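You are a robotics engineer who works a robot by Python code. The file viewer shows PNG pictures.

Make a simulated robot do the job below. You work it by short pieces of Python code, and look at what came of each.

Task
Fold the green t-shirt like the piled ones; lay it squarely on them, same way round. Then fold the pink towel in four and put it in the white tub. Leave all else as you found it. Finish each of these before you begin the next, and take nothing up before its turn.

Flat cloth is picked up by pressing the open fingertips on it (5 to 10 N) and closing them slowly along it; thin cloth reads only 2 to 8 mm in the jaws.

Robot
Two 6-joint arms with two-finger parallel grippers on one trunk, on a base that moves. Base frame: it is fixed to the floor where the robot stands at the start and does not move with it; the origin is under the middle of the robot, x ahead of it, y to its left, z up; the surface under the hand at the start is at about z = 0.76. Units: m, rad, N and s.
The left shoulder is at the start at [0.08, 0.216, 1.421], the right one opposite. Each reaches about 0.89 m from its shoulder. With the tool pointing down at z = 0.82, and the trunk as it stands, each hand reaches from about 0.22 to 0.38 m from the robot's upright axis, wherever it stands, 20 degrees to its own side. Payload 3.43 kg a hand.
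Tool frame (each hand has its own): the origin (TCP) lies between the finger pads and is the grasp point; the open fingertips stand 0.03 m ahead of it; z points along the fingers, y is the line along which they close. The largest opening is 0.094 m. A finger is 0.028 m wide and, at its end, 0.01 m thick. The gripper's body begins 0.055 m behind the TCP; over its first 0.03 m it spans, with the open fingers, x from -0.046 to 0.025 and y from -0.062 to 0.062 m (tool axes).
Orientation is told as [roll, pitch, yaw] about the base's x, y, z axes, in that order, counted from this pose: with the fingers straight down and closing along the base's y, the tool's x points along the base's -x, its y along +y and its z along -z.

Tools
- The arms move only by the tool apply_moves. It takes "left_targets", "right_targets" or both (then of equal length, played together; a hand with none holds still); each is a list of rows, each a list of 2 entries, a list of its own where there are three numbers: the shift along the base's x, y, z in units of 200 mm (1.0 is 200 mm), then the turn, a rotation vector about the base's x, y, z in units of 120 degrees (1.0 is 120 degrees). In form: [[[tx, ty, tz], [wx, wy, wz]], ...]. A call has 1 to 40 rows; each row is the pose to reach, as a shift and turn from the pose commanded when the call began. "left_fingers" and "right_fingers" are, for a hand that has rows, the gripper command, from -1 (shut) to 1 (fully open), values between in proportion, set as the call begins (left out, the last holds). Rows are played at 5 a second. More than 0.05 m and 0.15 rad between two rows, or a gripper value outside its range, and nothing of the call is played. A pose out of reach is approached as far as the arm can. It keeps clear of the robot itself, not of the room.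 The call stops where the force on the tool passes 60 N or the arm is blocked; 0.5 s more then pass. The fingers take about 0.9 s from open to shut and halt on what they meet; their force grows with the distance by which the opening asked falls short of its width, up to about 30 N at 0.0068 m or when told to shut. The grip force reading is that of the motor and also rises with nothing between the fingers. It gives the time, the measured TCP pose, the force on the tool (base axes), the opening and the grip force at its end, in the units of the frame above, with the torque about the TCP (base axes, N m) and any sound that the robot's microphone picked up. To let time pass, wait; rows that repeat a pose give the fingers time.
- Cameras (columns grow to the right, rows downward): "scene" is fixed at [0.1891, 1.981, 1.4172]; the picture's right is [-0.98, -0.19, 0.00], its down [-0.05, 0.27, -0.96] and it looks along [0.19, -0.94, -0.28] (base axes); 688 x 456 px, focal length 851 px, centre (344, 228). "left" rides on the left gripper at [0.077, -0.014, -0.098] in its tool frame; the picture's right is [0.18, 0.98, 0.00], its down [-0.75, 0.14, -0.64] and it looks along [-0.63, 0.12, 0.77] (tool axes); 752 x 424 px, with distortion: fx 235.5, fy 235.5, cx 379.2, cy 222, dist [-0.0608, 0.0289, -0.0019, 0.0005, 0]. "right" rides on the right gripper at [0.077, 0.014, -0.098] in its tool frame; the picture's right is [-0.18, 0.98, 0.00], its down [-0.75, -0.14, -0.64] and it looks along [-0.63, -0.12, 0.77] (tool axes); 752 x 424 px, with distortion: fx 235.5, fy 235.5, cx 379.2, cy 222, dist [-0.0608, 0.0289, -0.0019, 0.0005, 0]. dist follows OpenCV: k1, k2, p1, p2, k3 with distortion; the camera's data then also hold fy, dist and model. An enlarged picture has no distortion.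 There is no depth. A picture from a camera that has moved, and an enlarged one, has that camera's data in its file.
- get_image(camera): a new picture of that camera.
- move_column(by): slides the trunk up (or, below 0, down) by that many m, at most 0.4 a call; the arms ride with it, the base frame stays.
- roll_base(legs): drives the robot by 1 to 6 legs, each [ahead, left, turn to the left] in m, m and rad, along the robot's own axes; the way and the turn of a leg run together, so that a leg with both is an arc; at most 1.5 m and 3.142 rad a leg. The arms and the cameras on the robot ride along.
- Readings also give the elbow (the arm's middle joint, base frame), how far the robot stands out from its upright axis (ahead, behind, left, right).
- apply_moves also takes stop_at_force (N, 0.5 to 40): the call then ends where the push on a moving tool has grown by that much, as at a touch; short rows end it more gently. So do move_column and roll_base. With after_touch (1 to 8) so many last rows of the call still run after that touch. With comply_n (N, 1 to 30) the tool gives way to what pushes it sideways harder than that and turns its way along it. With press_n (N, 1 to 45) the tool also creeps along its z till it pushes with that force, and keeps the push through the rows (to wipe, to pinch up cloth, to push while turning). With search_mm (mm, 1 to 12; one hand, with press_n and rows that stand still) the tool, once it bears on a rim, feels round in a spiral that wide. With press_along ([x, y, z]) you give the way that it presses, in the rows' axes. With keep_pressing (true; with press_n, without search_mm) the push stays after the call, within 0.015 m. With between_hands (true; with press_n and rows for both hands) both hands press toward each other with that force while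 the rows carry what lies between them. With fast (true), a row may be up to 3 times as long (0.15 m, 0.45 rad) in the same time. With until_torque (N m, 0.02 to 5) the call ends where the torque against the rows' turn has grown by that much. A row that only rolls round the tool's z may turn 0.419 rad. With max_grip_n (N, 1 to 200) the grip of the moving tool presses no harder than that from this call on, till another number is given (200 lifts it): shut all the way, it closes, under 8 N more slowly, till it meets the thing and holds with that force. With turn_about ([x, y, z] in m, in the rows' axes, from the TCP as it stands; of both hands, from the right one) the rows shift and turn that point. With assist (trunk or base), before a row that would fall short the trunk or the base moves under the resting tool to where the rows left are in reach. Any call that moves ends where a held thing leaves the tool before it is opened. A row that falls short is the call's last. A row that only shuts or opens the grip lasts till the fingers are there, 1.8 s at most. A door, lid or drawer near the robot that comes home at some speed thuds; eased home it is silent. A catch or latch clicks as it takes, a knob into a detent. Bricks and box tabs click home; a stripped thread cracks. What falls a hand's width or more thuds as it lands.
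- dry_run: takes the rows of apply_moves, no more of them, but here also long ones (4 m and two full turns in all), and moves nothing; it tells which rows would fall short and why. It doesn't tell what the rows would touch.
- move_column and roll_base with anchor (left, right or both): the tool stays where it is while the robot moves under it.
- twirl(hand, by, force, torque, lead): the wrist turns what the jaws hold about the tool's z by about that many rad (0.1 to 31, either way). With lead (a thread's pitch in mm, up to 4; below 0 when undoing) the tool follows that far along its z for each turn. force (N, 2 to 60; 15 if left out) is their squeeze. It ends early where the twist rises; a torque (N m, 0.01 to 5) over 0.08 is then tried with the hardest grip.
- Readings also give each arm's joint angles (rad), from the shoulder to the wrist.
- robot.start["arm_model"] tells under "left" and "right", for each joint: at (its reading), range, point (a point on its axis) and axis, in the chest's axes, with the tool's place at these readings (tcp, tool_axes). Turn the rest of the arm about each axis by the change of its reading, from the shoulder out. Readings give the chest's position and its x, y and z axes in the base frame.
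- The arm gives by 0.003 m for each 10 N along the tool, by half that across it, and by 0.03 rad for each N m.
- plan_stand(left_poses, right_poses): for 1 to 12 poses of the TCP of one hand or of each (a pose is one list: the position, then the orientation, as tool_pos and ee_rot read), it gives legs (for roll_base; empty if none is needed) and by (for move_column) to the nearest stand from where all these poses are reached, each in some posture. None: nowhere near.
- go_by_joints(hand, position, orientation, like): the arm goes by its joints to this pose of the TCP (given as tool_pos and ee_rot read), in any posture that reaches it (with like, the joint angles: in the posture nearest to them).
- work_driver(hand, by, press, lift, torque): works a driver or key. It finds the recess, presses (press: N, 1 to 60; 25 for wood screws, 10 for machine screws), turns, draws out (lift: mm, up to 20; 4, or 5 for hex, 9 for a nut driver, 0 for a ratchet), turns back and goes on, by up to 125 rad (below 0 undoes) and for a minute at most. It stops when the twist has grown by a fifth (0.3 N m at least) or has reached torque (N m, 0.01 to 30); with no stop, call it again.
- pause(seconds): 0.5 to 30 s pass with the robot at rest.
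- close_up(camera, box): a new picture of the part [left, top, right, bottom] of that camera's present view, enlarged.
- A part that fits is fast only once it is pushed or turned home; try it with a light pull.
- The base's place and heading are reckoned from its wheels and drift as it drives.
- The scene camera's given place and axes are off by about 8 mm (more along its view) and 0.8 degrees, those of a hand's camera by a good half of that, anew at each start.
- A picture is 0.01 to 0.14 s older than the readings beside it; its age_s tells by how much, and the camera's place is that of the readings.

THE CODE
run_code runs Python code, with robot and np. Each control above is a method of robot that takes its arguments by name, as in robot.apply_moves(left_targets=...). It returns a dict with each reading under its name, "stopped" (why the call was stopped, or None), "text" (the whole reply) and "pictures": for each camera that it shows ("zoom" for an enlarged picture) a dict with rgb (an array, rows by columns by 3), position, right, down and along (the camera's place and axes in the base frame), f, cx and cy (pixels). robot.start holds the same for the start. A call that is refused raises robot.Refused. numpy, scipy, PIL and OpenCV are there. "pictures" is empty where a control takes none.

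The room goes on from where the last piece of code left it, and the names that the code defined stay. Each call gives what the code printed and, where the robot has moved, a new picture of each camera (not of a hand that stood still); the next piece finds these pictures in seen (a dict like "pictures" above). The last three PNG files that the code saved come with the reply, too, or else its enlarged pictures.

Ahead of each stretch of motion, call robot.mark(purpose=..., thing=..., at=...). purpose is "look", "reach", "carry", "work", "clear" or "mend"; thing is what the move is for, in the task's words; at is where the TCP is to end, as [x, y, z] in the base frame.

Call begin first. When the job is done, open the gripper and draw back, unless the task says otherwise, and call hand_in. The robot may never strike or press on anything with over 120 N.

Request:
begin()

```text
The code runs in /workdir/runs/start0.
time_s: 0.0
left_tool_pos: [0.5118, 0.3801, 0.9045]
left_ee_rot: [0.0, 0.002, 0.0]
left_force: [0.0, 0.0, 0.0]
left_torque: [0.0, 0.0, 0.0]
left_gripper_width: 0.0941
left_grasp_force: 0.0
left_joint angles: [0.365, 0.302, 0.0, 1.459, 0.0, -1.763, -0.365]
left_elbow: [0.214, 0.267, 1.086]
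right_tool_pos: [0.5314, -0.0233, 0.9963]
right_ee_rot: [0.0, 0.0, 0.0]
right_force: [0.0, 0.0, 0.0]
right_torque: [0.0, 0.0, 0.0]
right_gripper_width: 0.0941
right_grasp_force: 0.1
right_joint angles: [-0.403, 0.431, 0.0, 1.557, 0.0, -1.986, 0.403]
right_elbow: [0.25, -0.143, 1.107]
trunk travel left (down, up): [-0.752, 0.088]
robot x, y, heading: [0.0007, -0.0002, 0.003]
stands out: [0.58, 0.33, 0.44, 0.31]
chest position: [0.0003, 0.0001, 1.4209]
chest axes: [[1.0, 0.0, -0.0002], [0.0, 1.0, -0.0001], [0.0002, 0.0001, 1.0]]
at 0 s; pictures: scene, right, left
```

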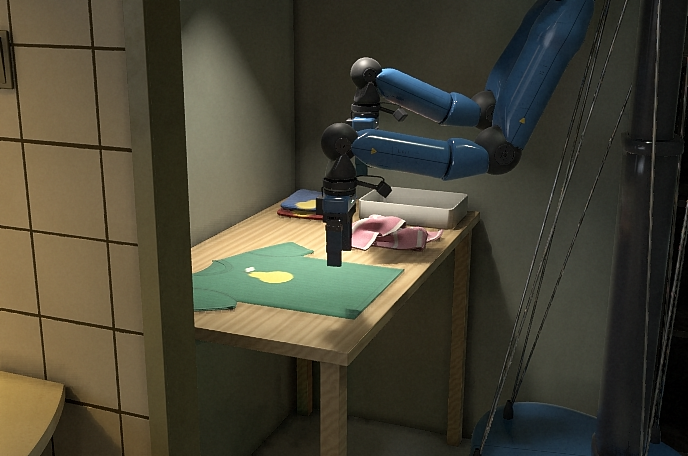

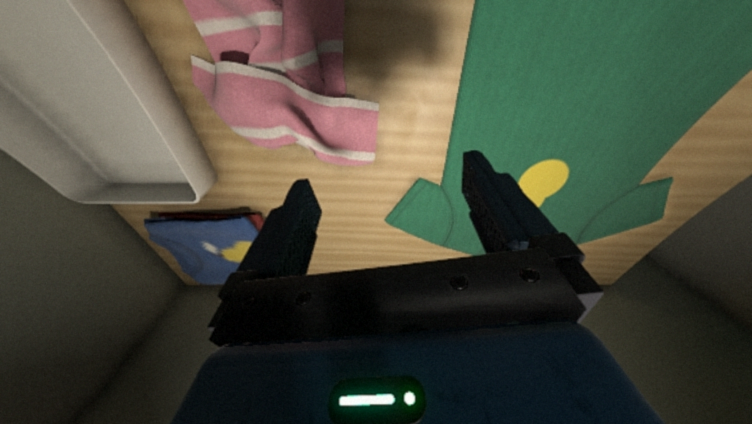

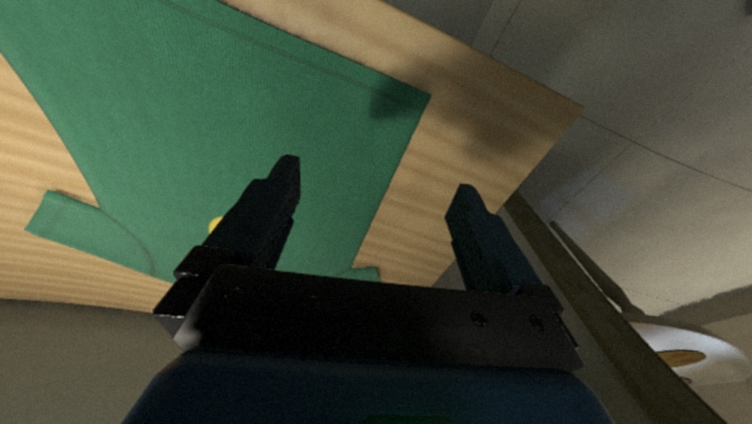

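```python
import numpy as np, cv2, json
from PIL import Image
s=robot.start
print(s.keys())
print(s['arm_model'])
for k,p in s['pictures'].items():
    print(k,{a:(b if a!='rgb' else b.shape) for a,b in p.items()})
z=robot.close_up(camera='scene',box=[180,170,490,375])
print(z.keys(), z['text'])
for k,p in z['pictures'].items():
    print(k,{a:(b if a!='rgb' else b.shape) for a,b in p.items()})
z2=robot.close_up(camera='scene',box=[265,170,380,245])
z3=robot.close_up(camera='right',box=[130,180,290,300])
```

```text
dict_keys(['stopped', 'text', 'time_s', 'left_tool_pos', 'left_ee_rot', 'left_force', 'left_torque', 'left_gripper_width', 'left_grasp_force', 'left_joint angles', 'left_elbow', 'right_tool_pos', 'right_ee_rot', 'right_force', 'right_torque', 'right_gripper_width', 'right_grasp_force', 'right_joint angles', 'right_elbow', 'trunk travel left (down, up)', 'robot x, y, heading', 'stands out', 'chest position', 'chest axes', 'pictures', 'arm_model'])
{'left': {'at': [0.36408, 0.30229, 0.0, 1.45875, 0.00017, -1.76243, -0.36477], 'range': [[-1.8675, 1.8675], [-1.15192, 2.16421], [0.0, 0.0], [0.03491, 2.56563], [-2.86234, 2.86234], [-2.00713, 2.00713], [-3.00197, 3.00197]], 'point': [[0.0796, 0.2155, 0.1021], [0.0796, 0.2155, 0.0002], [0.1099, 0.2271, -0.1035], [0.2136, 0.2666, -0.3347], [0.3134, 0.3046, -0.3518], [0.5115, 0.3801, -0.3109], [0.5114, 0.3801, -0.3809]], 'axis': [[-0.0002, -0.0001, 1.0], [0.3561, -0.9344, 0.0], [0.0, 0.0, 0.0], [0.3561, -0.9344, 0.0], [-0.9175, -0.3497, -0.1894], [0.3561, -0.9345, 0.0002], [0.0009, 0.0005, 1.0]], 'slides': [False, False, False, False, False, False, False], 'tcp': [0.5113, 0.38, -0.5159], 'tool_axes': [[-1.0, 0.0007, 0.0009], [0.0007, 1.0, -0.0005], [-0.0009, -0.0005, -1.0]]}, 'right': {'at': [-0.40265, 0.43057, 0.0, 1.55614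, 0.0, -1.98671, 0.40317], 'range': [[-1.8675, 1.8675], [-1.15192, 2.16421], [0.0, 0.0], [0.03491, 2.56563], [-2.86234, 2.86234], [-2.00713, 2.00713], [-3.00197, 3.00197]], 'point': [[0.0796, -0.2157, 0.1021], [0.0796, -0.2157, 0.0002], [0.1214, -0.1979, -0.0986], [0.2499, -0.1432, -0.3136], [0.3491, -0.1009, -0.3064], [0.5308, -0.0235, -0.2191], [0.5309, -0.0235, -0.2891]], 'axis': [[0.0002, 0.0001, -1.0], [0.3919, -0.92, 0.0], [0.0, 0.0, 0.0], [0.3919, -0.92, 0.0], [0.8414, 0.3585, 0.4044], [0.392, -0.92, 0.0], [0.0003, 0.0002, -1.0]], 'slides': [False, False, False, False, False, False, False], 'tcp': [0.5309, -0.0235, -0.4241], 'tool_axes': [[-1.0, 0.0005, -0.0003], [0.0005, 1.0, 0.0002], [0.0003, 0.0002, -1.0]]}}
scene {'position': array([0.1891, 1.981 , 1.4172]), 'right': array([-0.9808, -0.1948,  0.    ]), 'down': array([-0.0542,  0.2732, -0.9604]), 'along': array([ 0.1871, -0.942 , -0.2785]), 'f': 850.9, 'cx': 344.0, 'cy': 228.0, 'age_s': 0.115, 'rgb': (456, 688, 3)}
right {'position': array([ 0.4547, -0.0092,  1.0949]), 'right': array([ 0.1833,  0.983 , -0.0014]), 'down': array([ 0.7547, -0.1398,  0.641 ]), 'along': array([ 0.6299, -0.1186, -0.7676]), 'f': 235.5, 'cx': 379.2, 'cy': 222.0, 'fy': 235.5, 'dist': array([-0.0608,  0.0289, -0.0019,  0.0005,  0.    ]), 'model': 'radial', 'age_s': 0.036, 'rgb': (424, 752, 3)}
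left {'position': array([0.4343, 0.3663, 1.0025]), 'right': array([-0.1846,  0.9828, -0.0012]), 'down': array([0.7553, 0.1427, 0.6396]), 'along': array([ 0.6288,  0.1171, -0.7687]), 'f': 235.5, 'cx': 379.2, 'cy': 222.0, 'fy': 235.5, 'dist': array([-0.0608,  0.0289, -0.0019,  0.0005,  0.    ]), 'model': 'radial', 'age_s': 0.043, 'rgb': (424, 752, 3)}
dict_keys(['stopped', 'text', '2.22 times; it has an f, cx and cy of its own', 'pictures']) 2.22 times; it has an f, cx and cy of its own
zoom {'position': array([0.1891, 1.981 , 1.4172]), 'right': array([-0.9808, -0.1948,  0.    ]), 'down': array([-0.0542,  0.2732, -0.9604]), 'along': array([ 0.1871, -0.942 , -0.2785]), 'f': 1888.5, 'cx': 364.0, 'cy': 129.2, 'age_s': 0.115, 'rgb': (456, 688, 3)}
at 0 s; pictures: 002_zoom.png, 003_zoom.png, 004_zoom.png
```

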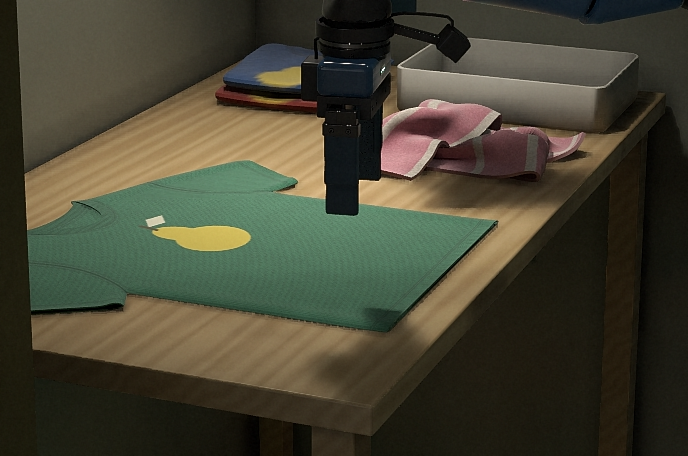

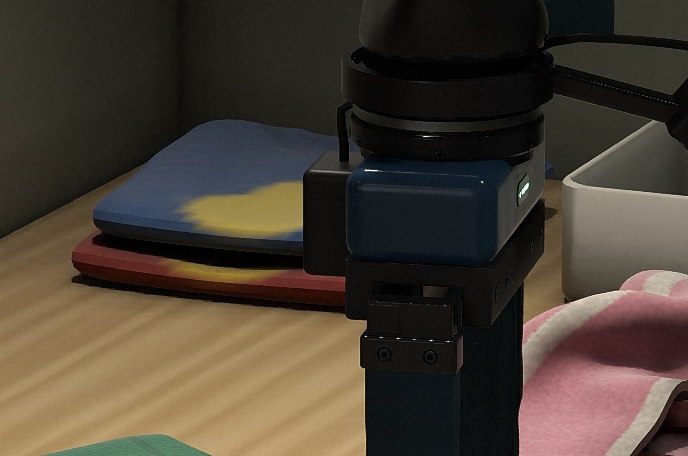

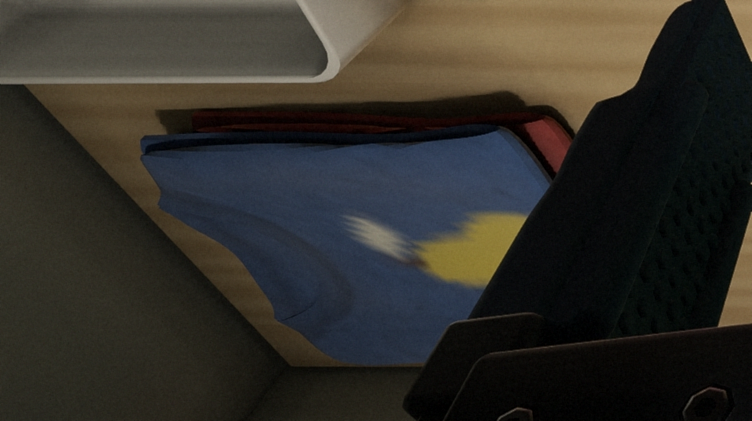

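```python
def proj(p,P):
    P=np.asarray(P,float); d=P-p['position']
    x=d@p['right']; y=d@p['down']; z=d@p['along']
    zz=np.where(z>1e-6,z,np.nan)
    u=x/zz; v=y/zz
    if p.get('dist') is not None:
        k1,k2,p1,p2,k3=p['dist']; r2=u*u+v*v
        r2=np.where(r2<4.5,r2,np.nan)
        g=1+k1*r2+k2*r2*r2+k3*r2**3
        u,v=u*g+2*p1*u*v+p2*(r2+2*u*u), v*g+p1*(r2+2*v*v)+2*p2*u*v
    return np.stack([p['f']*u+p['cx'],p.get('fy',p['f'])*v+p['cy']],-1)
def ray(p,uv):
    u=(uv[0]-p['cx'])/p['f']; v=(uv[1]-p['cy'])/p.get('fy',p['f'])
    if p.get('dist') is not None:
        K=np.array([[p['f'],0,p['cx']],[0,p['fy'],p['cy']],[0,0,1.]])
        u,v=cv2.undistortPointsIter(np.array([[uv]],float),K,np.array(p['dist']),None,None,(3,100,1e-9))[0,0]
    d=u*p['right']+v*p['down']+p['along']
    return d/np.linalg.norm(d)
def bp(p,uv,z=0.76):
    d=ray(p,uv); t=(z-p['position'][2])/d[2]
    return p['position']+t*d
def tri(obs):
    A=np.zeros((3,3));b=np.zeros(3)
    for p,uv in obs:
        d=ray(p,uv);M=np.eye(3)-np.outer(d,d);A+=M;b+=M@p['position']
    X=np.linalg.solve(A,b)
    return X,[np.round(proj(p,X)-uv,1) for p,uv in obs]
def ortho(p,name=None,z=0.76,xr=(0.25,1.15),yr=(-0.8,0.7),res=0.0015,grid=0.1,gain=1.0):
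    xs=np.arange(xr[1],xr[0],-res); ys=np.arange(yr[1],yr[0],-res)
    X,Y=np.meshgrid(xs,ys,indexing='ij')
    uv=proj(p,np.stack([X,Y,np.full_like(X,z)],-1))
    uv=np.nan_to_num(uv,nan=-10).astype(np.float32)
    im=cv2.remap(np.ascontiguousarray(p['rgb']),uv[...,0],uv[...,1],cv2.INTER_CUBIC)
    im=np.clip(im.astype(float)*gain,0,255).astype(np.uint8)
    if grid:
        ov=im.copy()
        for x in np.arange(np.ceil(xr[0]/grid)*grid,xr[1],grid):
            r=int(round((xr[1]-x)/res)); cv2.line(ov,(0,r),(im.shape[1],r),(255,255,255),1)
        for y in np.arange(np.ceil(yr[0]/grid)*grid,yr[1],grid):
            c=int(round((yr[1]-y)/res)); cv2.line(ov,(c,0),(c,im.shape[0]),(255,255,255),1)
        im=cv2.addWeighted(im,0.75,ov,0.25,0)
        for x in np.arange(np.ceil(xr[0]/grid)*grid,xr[1],grid):
            r=int(round((xr[1]-x)/res)); cv2.putText(im,'%.2f'%x,(2,r-2),0,0.4,(0,255,255),1)
        for y in np.arange(np.ceil(yr[0]/grid)*grid,yr[1],grid):
            c=int(round((yr[1]-y)/res)); cv2.putText(im,'%.2f'%y,(c+2,12),0,0.4,(0,255,255),1)
    if name: Image.fromarray(im).save(name)
    return im
np.set_printoptions(precision=4,suppress=True)
P0=s['pictures']
ortho(P0['right'],'o_r.png',gain=1.3);ortho(P0['left'],'o_l.png',gain=1.3);ortho(z['pictures']['zoom'],'o_s.png',gain=1.3)
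```

```text
at 0 s; pictures: o_r.png, o_l.png, o_s.png
```

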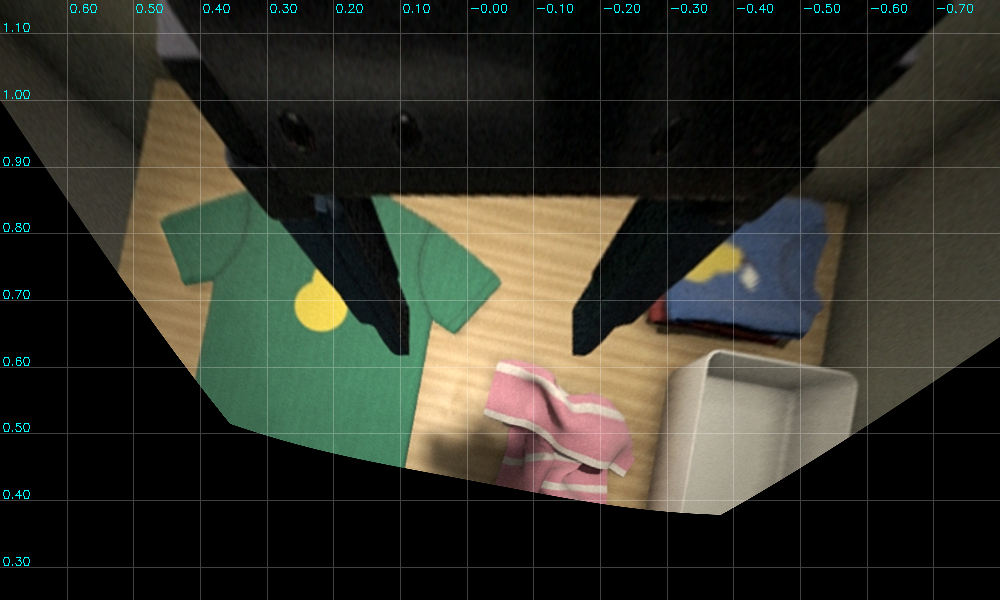

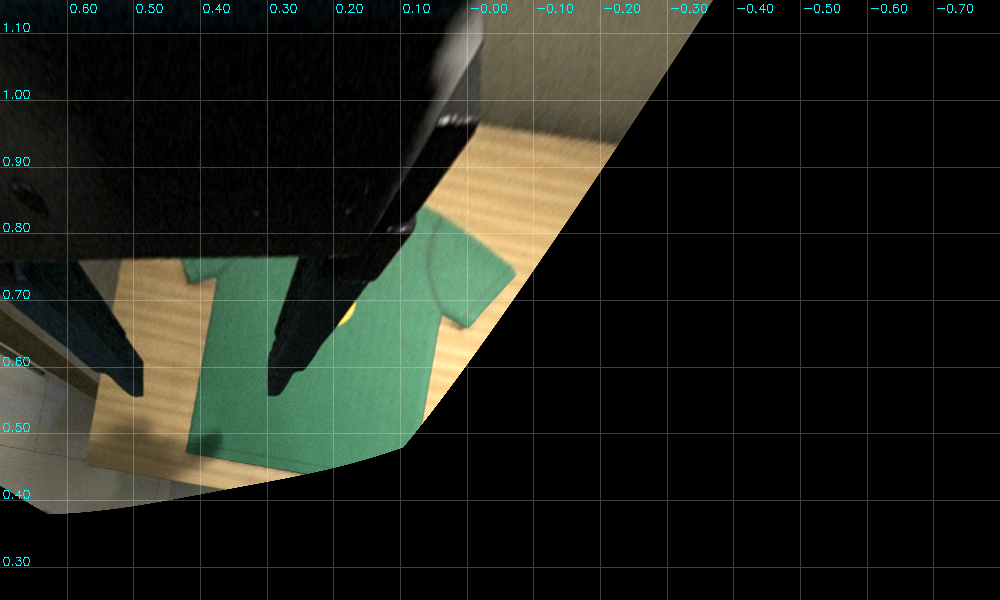

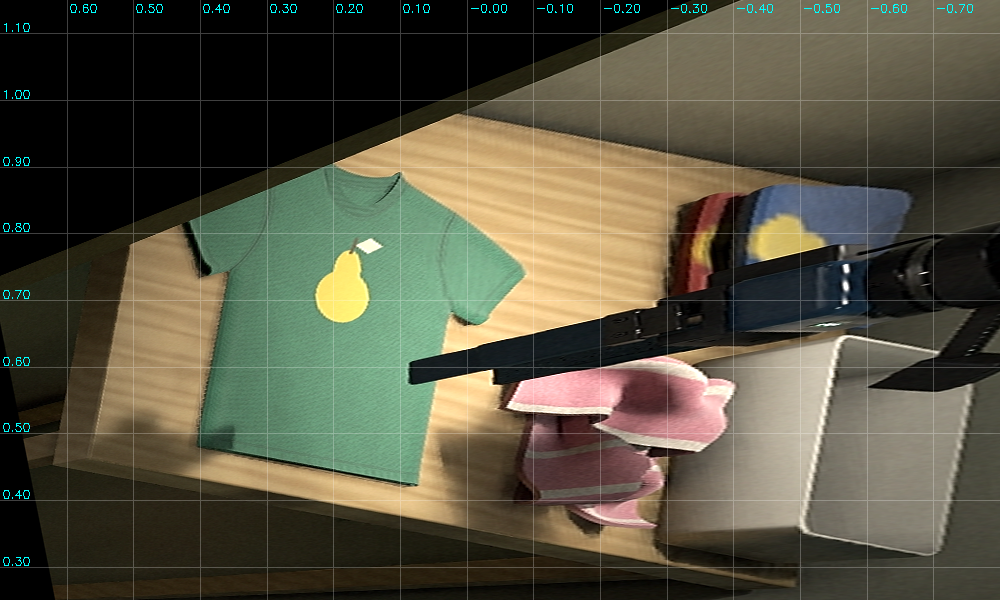

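```python
za=robot.close_up(camera='right',box=[135,190,265,290])
zb=robot.close_up(camera='scene',box=[185,235,325,325])
zc=robot.close_up(camera='scene',box=[335,195,455,270])
def sv(p,name,gain=1.0,gamma=1.0):
    im=(np.clip((p['rgb']/255.*gain),0,1)**gamma*255).astype(np.uint8)
    Image.fromarray(im).resize((int(im.shape[1]*1.5),int(im.shape[0]*1.5)),Image.LANCZOS).save(name)
sv(za['pictures']['zoom'],'a.png',1.6,0.7);sv(zb['pictures']['zoom'],'b.png',1.2,0.8);sv(zc['pictures']['zoom'],'c.png',1.2,0.8)
```

```text
at 0 s; pictures: a.png, b.png, c.png
```

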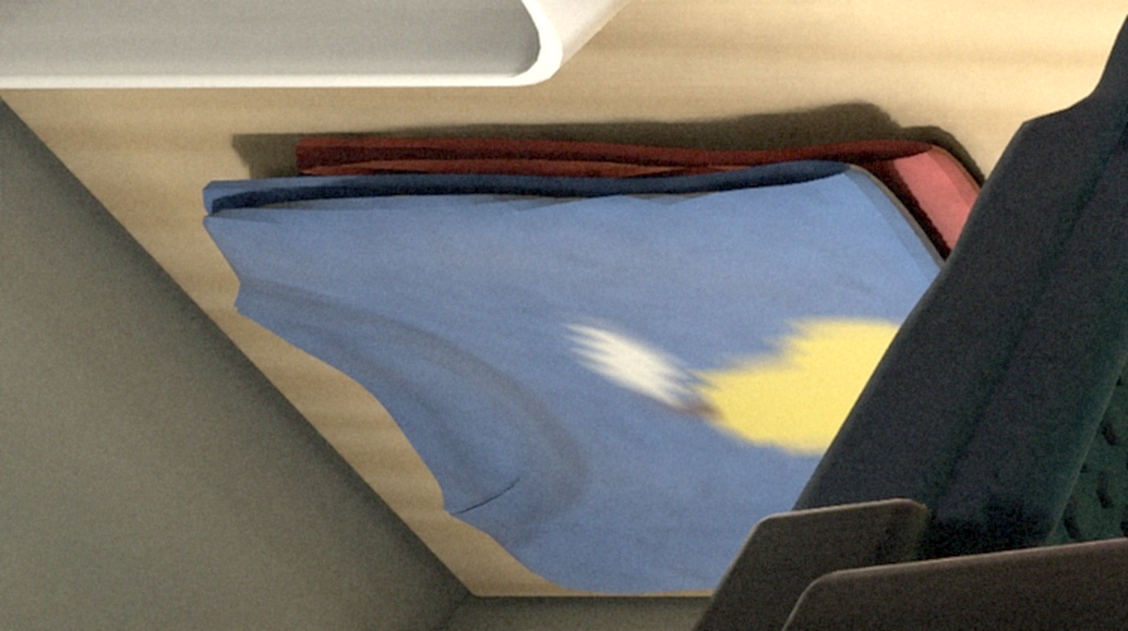

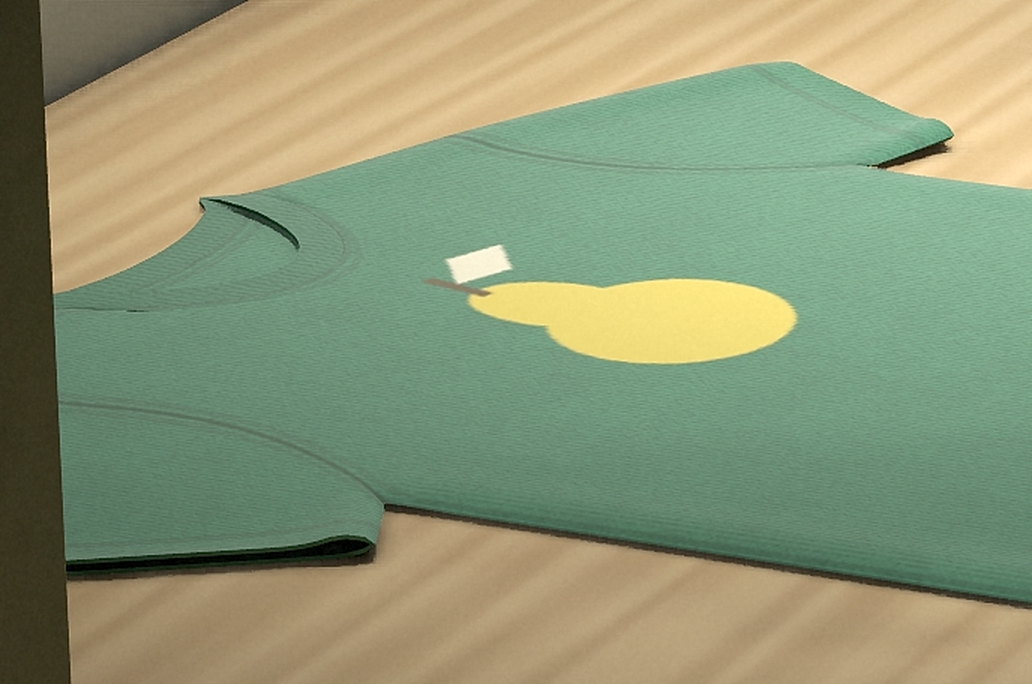

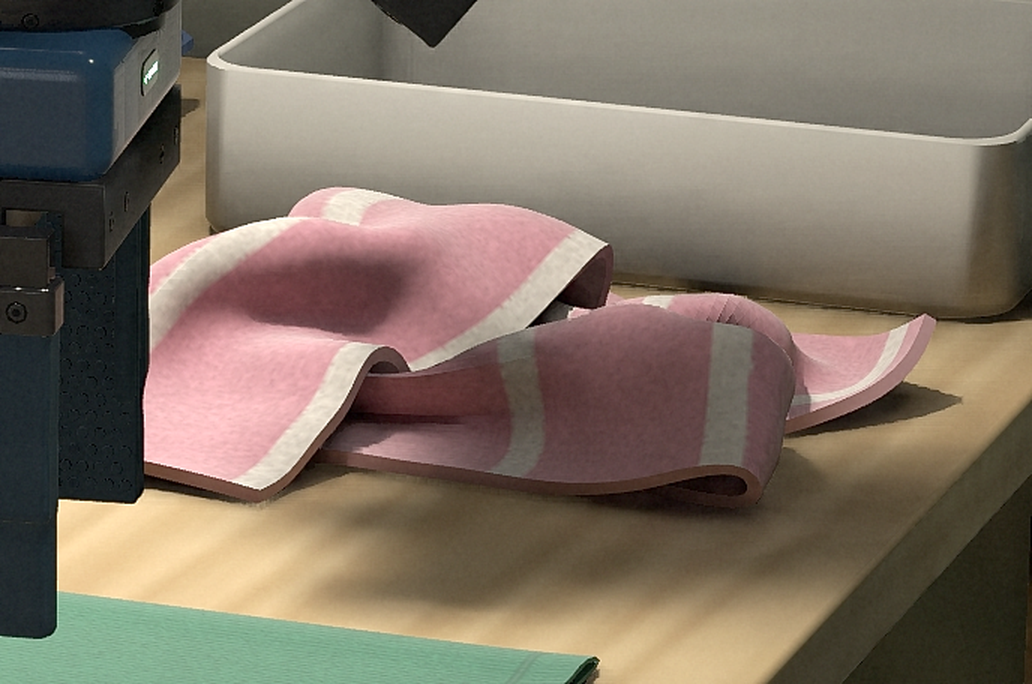

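```python
S=z['pictures']['zoom'];R=P0['right'];L=P0['left']
for n,o in dict(tipR=[(R,(385,219)),(L,(25,231)),(S,(247,161))],
  lowR=[(R,(418,178)),(L,(48,190)),(S,(298,182))],
  pitR=[(R,(442,186)),(L,(99,208)),(S,(273,191))],
  hemL=[(L,(431,95)),(S,(389,331))],
  tableL=[(L,(584,107)),(S,(372,408))],
  lowL=[(R,(673,177)),(L,(378,267)),(S,(126,294))],
  pitL=[(R,(641,182)),(L,(353,268))],
  ).items():
    print(n,tri(o)); print('    ',[bp(p,uv,0.762) for p,uv in o])
print(robot.start['text'])
```

```text
tipR (array([ 0.7252, -0.0493,  0.7698]), [array([0.1, 3.8]), array([ 5.9, -1.3]), array([4.8, 0.9])])
     [array([ 0.7228, -0.0489,  0.762 ]), array([ 0.7387, -0.0712,  0.762 ]), array([ 0.7382, -0.0765,  0.762 ])]
lowR (array([0.6499, 0.0161, 0.7696]), [array([0. , 2.9]), array([3.7, 0.3]), array([4.3, 0.8])])
     [array([0.6492, 0.017 , 0.762 ]), array([0.6573, 0.0013, 0.762 ]), array([ 0.6609, -0.0093,  0.762 ])]
pitR (array([0.67  , 0.0525, 0.7696]), [array([-0.4,  2.1]), array([3.3, 0.9]), array([4.1, 0.7])])
     [array([0.6711, 0.0547, 0.762 ]), array([0.6767, 0.0392, 0.762 ]), array([0.6808, 0.0283, 0.762 ])]
hemL (array([0.4735, 0.421 , 0.7673]), [array([-0.5,  3. ]), array([2.7, 0.5])])
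     [array([0.4718, 0.4218, 0.762 ]), array([0.4785, 0.4073, 0.762 ])]
tableL (array([0.4576, 0.5726, 0.7608]), [array([-2.4,  5.1]), array([5.3, 1. ])])
     [array([0.4531, 0.5705, 0.762 ]), array([0.4618, 0.5741, 0.762 ])]
lowL (array([0.7191, 0.4144, 0.7732]), [array([2.4, 2.3]), array([-2.1,  4. ]), array([6.9, 9.3])])
     [array([0.7227, 0.4229, 0.762 ]), array([0.7226, 0.4182, 0.762 ]), array([0.7424, 0.365 , 0.762 ])]
pitL (array([0.7233, 0.3785, 0.7661]), [array([1. , 1.4]), array([-0.2, -1.8])])
     [array([0.7232, 0.3802, 0.762 ]), array([0.7326, 0.3795, 0.762 ])]
time_s: 0.0
left_tool_pos: [0.5118, 0.3801, 0.9045]
left_ee_rot: [0.0, 0.002, 0.0]
left_force: [0.0, 0.0, 0.0]
left_torque: [0.0, 0.0, 0.0]
left_gripper_width: 0.0941
left_grasp_force: 0.0
left_joint angles: [0.365, 0.302, 0.0, 1.459, 0.0, -1.763, -0.365]
left_elbow: [0.214, 0.267, 1.086]
right_tool_pos: [0.5314, -0.0233, 0.9963]
right_ee_rot: [0.0, 0.0, 0.0]
right_force: [0.0, 0.0, 0.0]
right_torque: [0.0, 0.0, 0.0]
right_gripper_width: 0.0941
right_grasp_force: 0.1
right_joint angles: [-0.403, 0.431, 0.0, 1.557, 0.0, -1.986, 0.403]
right_elbow: [0.25, -0.143, 1.107]
trunk travel left (down, up): [-0.752, 0.088]
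robot x, y, heading: [0.0007, -0.0002, 0.003]
stands out: [0.58, 0.33, 0.44, 0.31]
chest position: [0.0003, 0.0001, 1.4209]
chest axes: [[1.0, 0.0, -0.0002], [0.0, 1.0, -0.0001], [0.0002, 0.0001, 1.0]]
at 0 s; pictures: none, as the robot has not moved
```

```python
TH=np.radians(-9.6)
U=np.array([np.cos(TH),np.sin(TH),0]);V=np.array([-np.sin(TH),np.cos(TH),0]);Z=np.array([0,0,1.])
def T(P): P=np.asarray(P,float); return np.stack([P@U,P@V,P[...,2]],-1)
def B(u,v=None,z=None):
    if v is None: u=np.asarray(u,float); u,v,z=u[...,0],u[...,1],u[...,2]
    return np.multiply.outer(u,U)+np.multiply.outer(v,V)+np.multiply.outer(z,Z)
def ortho(p,name=None,z=0.766,xr=(0.3,1.0),yr=(-0.55,0.7),res=0.00125,grid=0.1,gain=1.0,gamma=1.0):
    xs=np.arange(xr[1],xr[0],-res); ys=np.arange(yr[1],yr[0],-res)
    X,Y=np.meshgrid(xs,ys,indexing='ij')
    uv=proj(p,B(X,Y,np.full_like(X,z)))
    uv=np.nan_to_num(uv,nan=-10).astype(np.float32)
    im=cv2.remap(np.ascontiguousarray(p['rgb']),uv[...,0],uv[...,1],cv2.INTER_CUBIC)
    im=(np.clip(im.astype(float)*gain/255,0,1)**gamma*255).astype(np.uint8)
    if grid:
        ov=im.copy()
        for x in np.arange(np.ceil(xr[0]/grid)*grid,xr[1],grid):
            r=int(round((xr[1]-x)/res)); cv2.line(ov,(0,r),(im.shape[1],r),(255,255,255),1)
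        for y in np.arange(np.ceil(yr[0]/grid)*grid,yr[1],grid):
            c=int(round((yr[1]-y)/res)); cv2.line(ov,(c,0),(c,im.shape[0]),(255,255,255),1)
        im=cv2.addWeighted(im,0.75,ov,0.25,0)
        for x in np.arange(np.ceil(xr[0]/grid)*grid,xr[1],grid):
            r=int(round((xr[1]-x)/res)); cv2.putText(im,'%.2f'%x,(2,r-2),0,0.4,(0,255,255),1)
        for y in np.arange(np.ceil(yr[0]/grid)*grid,yr[1],grid):
            c=int(round((yr[1]-y)/res)); cv2.putText(im,'%.2f'%y,(c+2,12),0,0.4,(0,255,255),1)
    if name: Image.fromarray(im).save(name)
    return im
ortho(za['pictures']['zoom'],'a.png',z=0.80,xr=(0.6,1.0),yr=(-0.5,-0.05),res=0.0006,grid=0.05,gain=1.6,gamma=0.7)
ortho(z2['pictures']['zoom'],'b.png',z=0.80,xr=(0.6,1.0),yr=(-0.5,-0.05),res=0.0006,grid=0.05,gain=1.6,gamma=0.7)
sv(P0['scene'],'c.png',2.0,0.6)
```

```text
at 0 s; pictures: a.png, b.png, c.png
```

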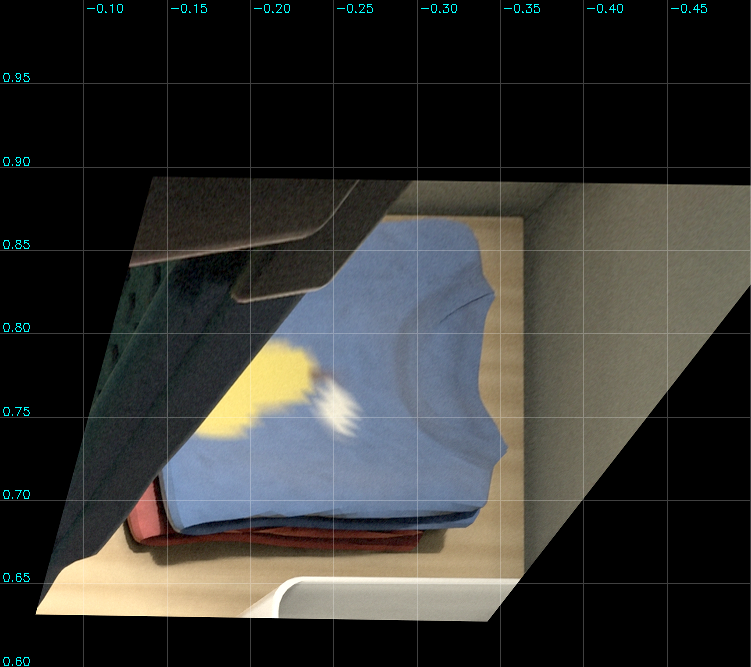

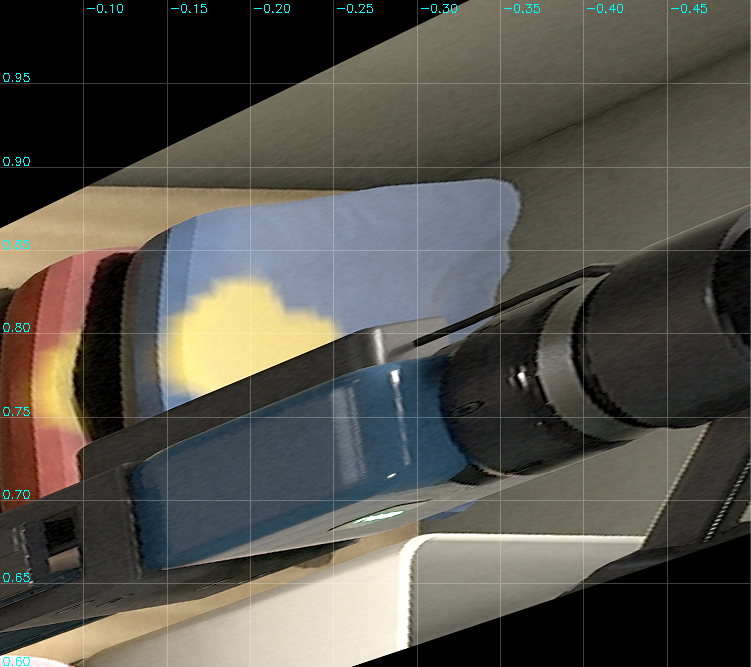

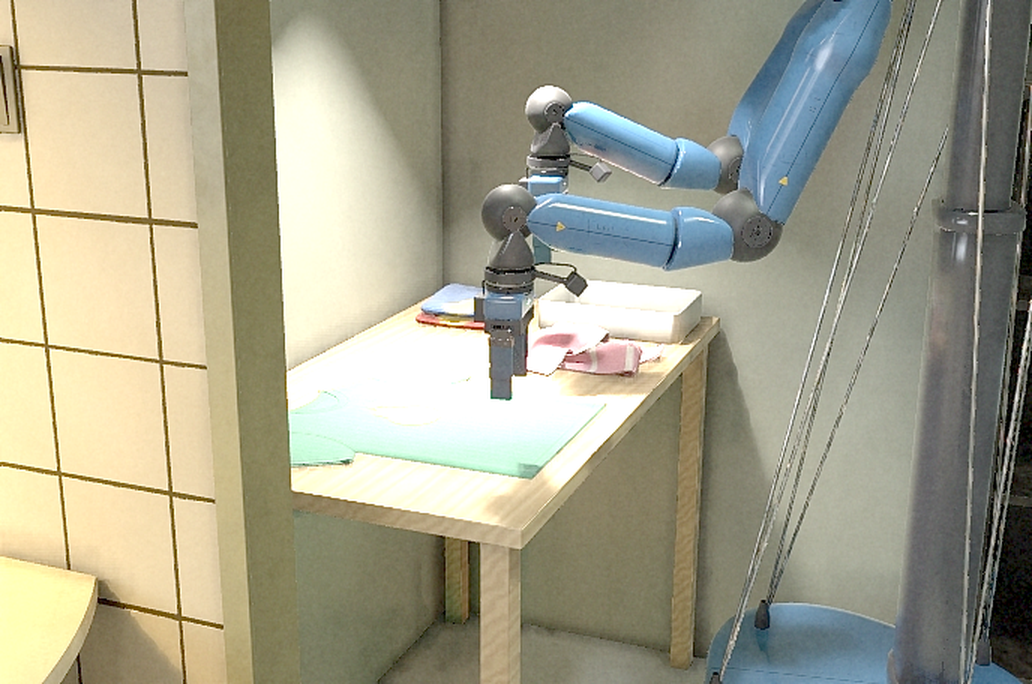

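```python
kw=dict(z=0.767,xr=(0.32,0.98),yr=(0.0,0.68),res=0.0008,grid=0.05,gain=1.3)
ortho(R,'a.png',**kw);ortho(L,'b.png',**kw);ortho(S,'c.png',**kw)
Sc=P0['scene']
for uv in [(508,412),(482,450),(540,330),(575,140),(605,0),(590,140),(625,0)]:
    d=ray(Sc,uv)
    print(uv,[ (y,np.round(Sc['position']+d*(y-Sc['position'][1])/d[1],3)) for y in (-0.2,0,0.2)])
print('partition', [ (u,np.round(T(bp(Sc,(u,330),0.76)),3)) for u in (193,145)])
```

```text
(508, 412) [(-0.2, array([ 0.157, -0.2  ,  0.265])), (0, array([0.16 , 0.   , 0.371])), (0.2, array([0.163, 0.2  , 0.477]))]
(482, 450) [(-0.2, array([ 0.223, -0.2  ,  0.138])), (0, array([0.22 , 0.   , 0.256])), (0.2, array([0.217, 0.2  , 0.373]))]
(540, 330) [(-0.2, array([ 0.086, -0.2  ,  0.517])), (0, array([0.095, 0.   , 0.6  ])), (0.2, array([0.105, 0.2  , 0.682]))]
(575, 140) [(-0.2, array([ 0.032, -0.2  ,  1.035])), (0, array([0.047, 0.   , 1.07 ])), (0.2, array([0.061, 0.2  , 1.105]))]
(605, 0) [(-0.2, array([-0.012, -0.2  ,  1.374])), (0, array([0.006, 0.   , 1.378])), (0.2, array([0.025, 0.2  , 1.382]))]
(590, 140) [(-0.2, array([-0.004, -0.2  ,  1.037])), (0, array([0.014, 0.   , 1.071])), (0.2, array([0.031, 0.2  , 1.106]))]
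(625, 0) [(-0.2, array([-0.058, -0.2  ,  1.374])), (0, array([-0.035,  0.   ,  1.378])), (0.2, array([-0.013,  0.2  ,  1.382]))]
partition [(193, array([0.683, 0.644, 0.76 ])), (145, array([0.771, 0.677, 0.76 ]))]
at 0 s; pictures: a.png, b.png, c.png
```

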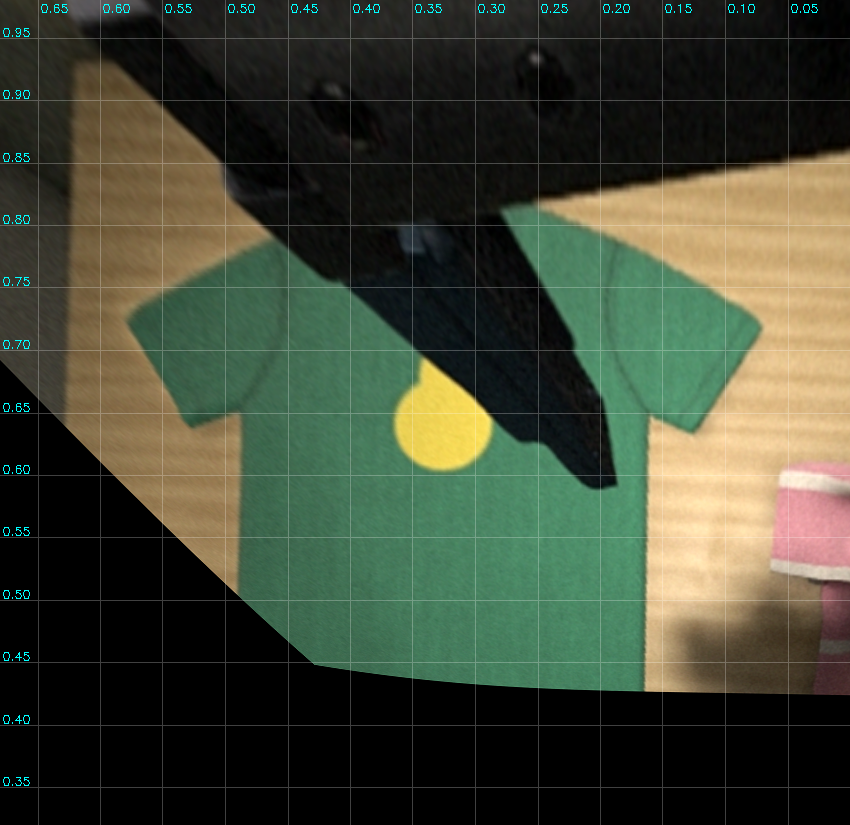

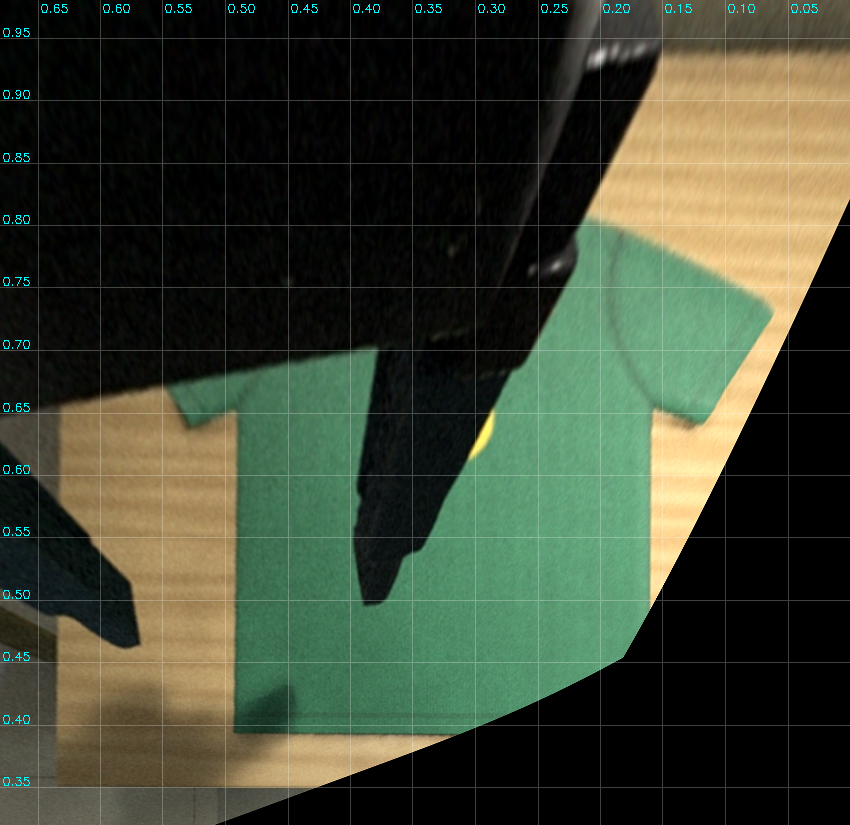

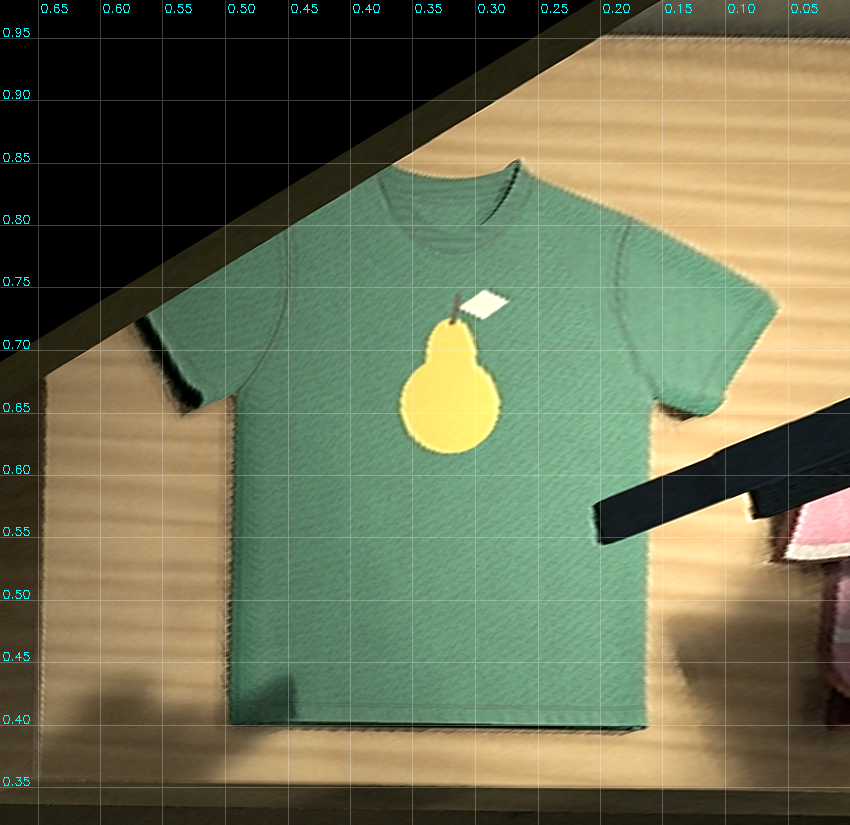

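```python
a=robot.close_up(camera='scene',box=[440,280,688,456])['pictures']['zoom']
b=robot.close_up(camera='scene',box=[440,0,688,280])['pictures']['zoom']
sv(a,'a.png',2.5,0.6);sv(b,'b.png',2.5,0.6)
import inspect
print([m for m in dir(robot) if not m.startswith('_')])
```

```text
['Refused', 'start']
at 0 s; pictures: a.png, b.png
```

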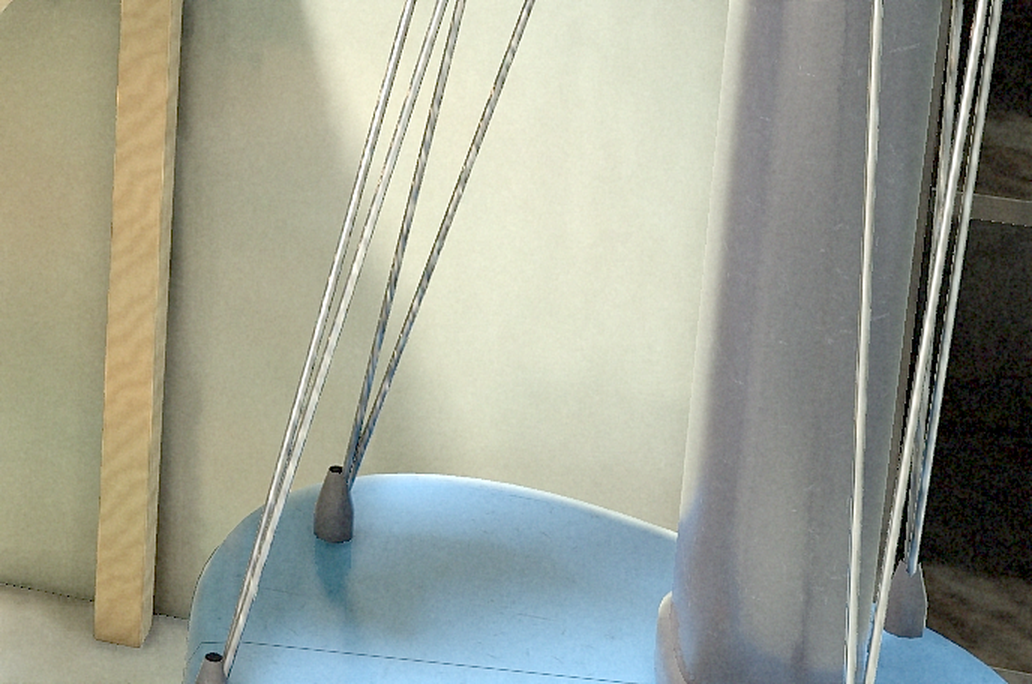

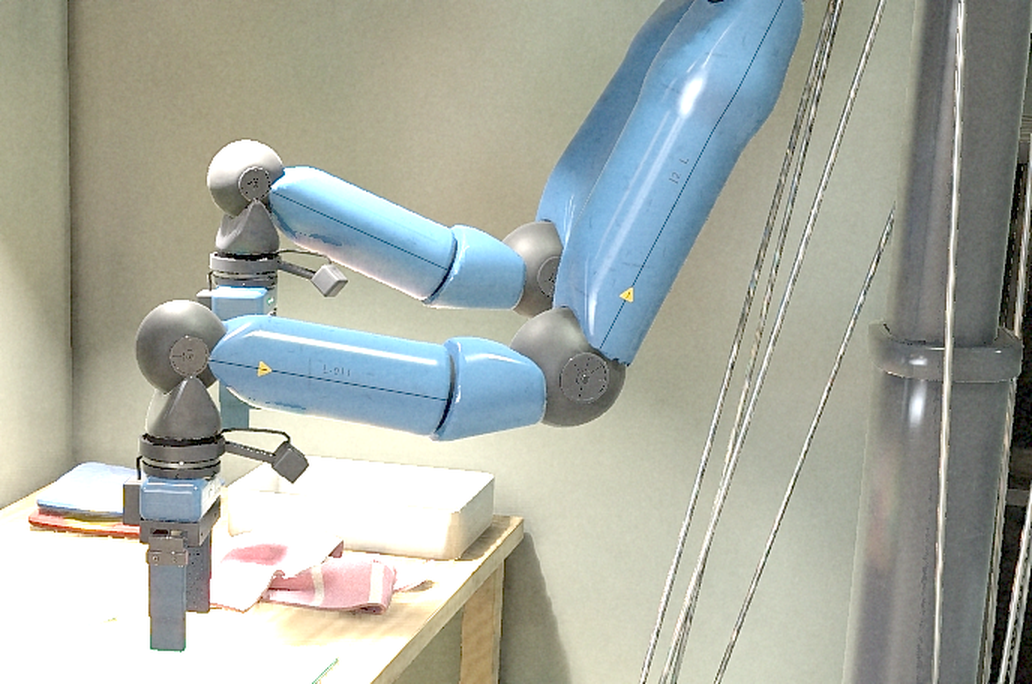

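```python
from scipy.spatial.transform import Rotation as Rot
from scipy.optimize import least_squares
AM=s['arm_model']
R0=np.diag([-1.,1,-1])
def Rz(a): return Rot.from_rotvec([0,0,a]).as_matrix()
RT=Rz(TH)
def fk(h,q):
    m=AM[h];Rm=np.eye(3);t=np.zeros(3);pts=[]
    for i in range(7):
        p=np.array(m['point'][i]);pts.append(Rm@p+t)
        a=np.array(m['axis'][i])
        if np.linalg.norm(a)<.5: continue
        Ri=Rot.from_rotvec(a/np.linalg.norm(a)*(q[i]-m['at'][i])).as_matrix()
        t=Rm@(p-Ri@p)+t;Rm=Rm@Ri
    return Rm@np.array(m['tcp'])+t,Rm@np.array(m['tool_axes']).T,pts
L1=0.3643;L2=0.3197;L3=0.205
def ikg(h,stand,p,Rm):
    # table frame. stand=(u,v,heading,z). returns margins, shoulder, elbow, wrist
    u,v,hd,zc=stand;sg=1 if h=='left' else -1
    sh=np.array([u,v,zc])+Rz(hd)@np.array([0.0796,0.2156*sg,0])
    w=np.asarray(p)-L3*Rm[:,2];d=w-sh;r=np.hypot(d[0],d[1]);D=np.linalg.norm(d)
    yaw=np.arctan2(d[1],d[0]);Dc=np.clip(D,0.2,L1+L2-1e-4)
    al=np.arccos((L1**2+Dc**2-L2**2)/(2*L1*Dc));el=np.arctan2(d[2],r)-al
    e=sh+L1*np.array([np.cos(el)*np.cos(yaw),np.cos(el)*np.sin(yaw),np.sin(el)])
    f=(w-e)/np.linalg.norm(w-e)
    wp=np.arccos(np.clip(f@Rm[:,2],-1,1))
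    yw=(yaw-hd+np.pi)%(2*np.pi)-np.pi
    return dict(reach=L1+L2-D,wp=2.007-wp,yaw=1.8675-abs(yw),D=D,r=r,pitch=el+np.pi/2,sh=sh,e=e,w=w,p=np.asarray(p))
def ori(yaw=0,tu=0,tv=0):
    # table frame, degrees: yaw first, then lean about u (fingers toward +v for +) and about v (fingers toward +u for +)
    return Rot.from_rotvec(np.radians([tu,-tv,0])).as_matrix()@Rz(np.radians(yaw))@R0
def segd(a,b,c,d):
    t=np.linspace(0,1,15)[:,None];A=a+(b-a)*t;C=c+(d-c)*t
    return np.min(np.linalg.norm(A[:,None]-C[None],axis=-1))
def chk(stand,pl,Rl,pr,Rr):
    a=ikg('left',stand,pl,Rl);b=ikg('right',stand,pr,Rr)
    sa=[(a['sh'],a['e']),(a['e'],a['w']),(a['w'],a['p'])];sb=[(b['sh'],b['e']),(b['e'],b['w']),(b['w'],b['p'])]
    cl=min(segd(*x,*y) for x in sa for y in sb)
    return a,b,cl
def show(stand,poses):
    for n,(pl,Rl,pr,Rr) in poses.items():
        a,b,cl=chk(stand,pl,Rl,pr,Rr)
        print('%-8s'%n,' | '.join('reach %.3f wp %.2f yaw %.2f r %.2f ez %.2f'%(x['reach'],x['wp'],x['yaw'],x['r'],x['e'][2]) for x in (a,b)),'clear %.3f'%cl)
def score(stand,poses):
    sc=9
    for n,(pl,Rl,pr,Rr) in poses.items():
        a,b,cl=chk(stand,pl,Rl,pr,Rr)
        for x in (a,b): sc=min(sc,x['reach']/0.03,x['wp']/0.12,x['yaw']/0.2,(x['r']-0.05)/0.08,(x['e'][2]-0.85)/0.04)
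        sc=min(sc,(cl-0.10)/0.04)
    return sc
def two(ul,vl,zl,ur,vr,zr,**k): return (np.array([ul,vl,zl]),ori(**k),np.array([ur,vr,zr]),ori(**k))
poses=dict(G1=two(.411,.419,.79,.787,.419,.79),
 up1=two(.411,.40,.90,.787,.40,.90,tu=20),up2=two(.411,.44,1.0,.787,.44,1.0,tu=40),
 H=two(.411,.50,1.13,.787,.50,1.13,tu=60),dn=two(.411,.35,.97,.787,.35,.97,tu=50),
 lay=two(.411,.19,.80,.787,.19,.80,tu=30),
 G2=two(.411,.43,.79,.715,.51,.79),G2m=two(.411,.38,.85,.715,.38,.93,tu=15),G2e=two(.411,.31,.80,.715,.23,.80,tu=30))
res=[]
for v in np.arange(0.05,0.36,0.05):
  for hd in range(0,61,10):
    for zc in np.arange(1.2,1.43,0.03):
        st=(0.15,v,np.radians(hd),zc);res.append((score(st,poses),v,hd,zc))
res.sort(reverse=True);print(np.round(res[:10],2))
_,v,hd,zc=res[0];show((0.15,v,np.radians(hd),zc),poses)
```

```text
[[-0.42  0.15 50.    1.41]
 [-0.43  0.05 60.    1.32]
 [-0.43  0.15 60.    1.41]
 [-0.44  0.15 50.    1.38]
 [-0.45  0.1  60.    1.38]
 [-0.46  0.1  50.    1.35]
 [-0.47  0.15 60.    1.38]
 [-0.48  0.05 50.    1.26]
 [-0.49  0.1  60.    1.41]
 [-0.51  0.05 60.    1.29]]
G1       reach 0.120 wp 0.62 yaw 1.18 r 0.38 ez 1.05 | reach -0.001 wp 1.07 yaw 1.68 r 0.55 ez 1.18 clear 0.294
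up1      reach 0.192 wp 0.29 yaw 0.94 r 0.38 ez 1.05 | reach 0.097 wp 0.61 yaw 1.54 r 0.49 ez 1.09 clear 0.196
up2      reach 0.230 wp 0.12 yaw 0.89 r 0.38 ez 1.05 | reach 0.139 wp 0.58 yaw 1.51 r 0.48 ez 1.09 clear 0.185
H        reach 0.268 wp 0.11 yaw 0.92 r 0.38 ez 1.06 | reach 0.163 wp 0.64 yaw 1.53 r 0.49 ez 1.10 clear 0.197
dn       reach 0.174 wp 0.04 yaw 0.60 r 0.41 ez 1.06 | reach 0.149 wp 0.57 yaw 1.27 r 0.44 ez 1.07 clear 0.108
lay      reach 0.054 wp 0.44 yaw 0.38 r 0.46 ez 1.08 | reach 0.080 wp 0.69 yaw 1.03 r 0.42 ez 1.06 clear 0.111
G2       reach 0.119 wp 0.62 yaw 1.21 r 0.38 ez 1.05 | reach -0.013 wp 1.06 yaw 1.84 r 0.56 ez 1.19 clear 0.238
G2m      reach 0.162 wp 0.43 yaw 0.93 r 0.38 ez 1.05 | reach 0.168 wp 0.40 yaw 1.63 r 0.43 ez 1.07 clear 0.182
G2e      reach 0.094 wp 0.48 yaw 0.63 r 0.40 ez 1.06 | reach 0.126 wp 0.71 yaw 1.15 r 0.35 ez 1.05 clear 0.142
at 0 s; pictures: none, as the robot has not moved
```

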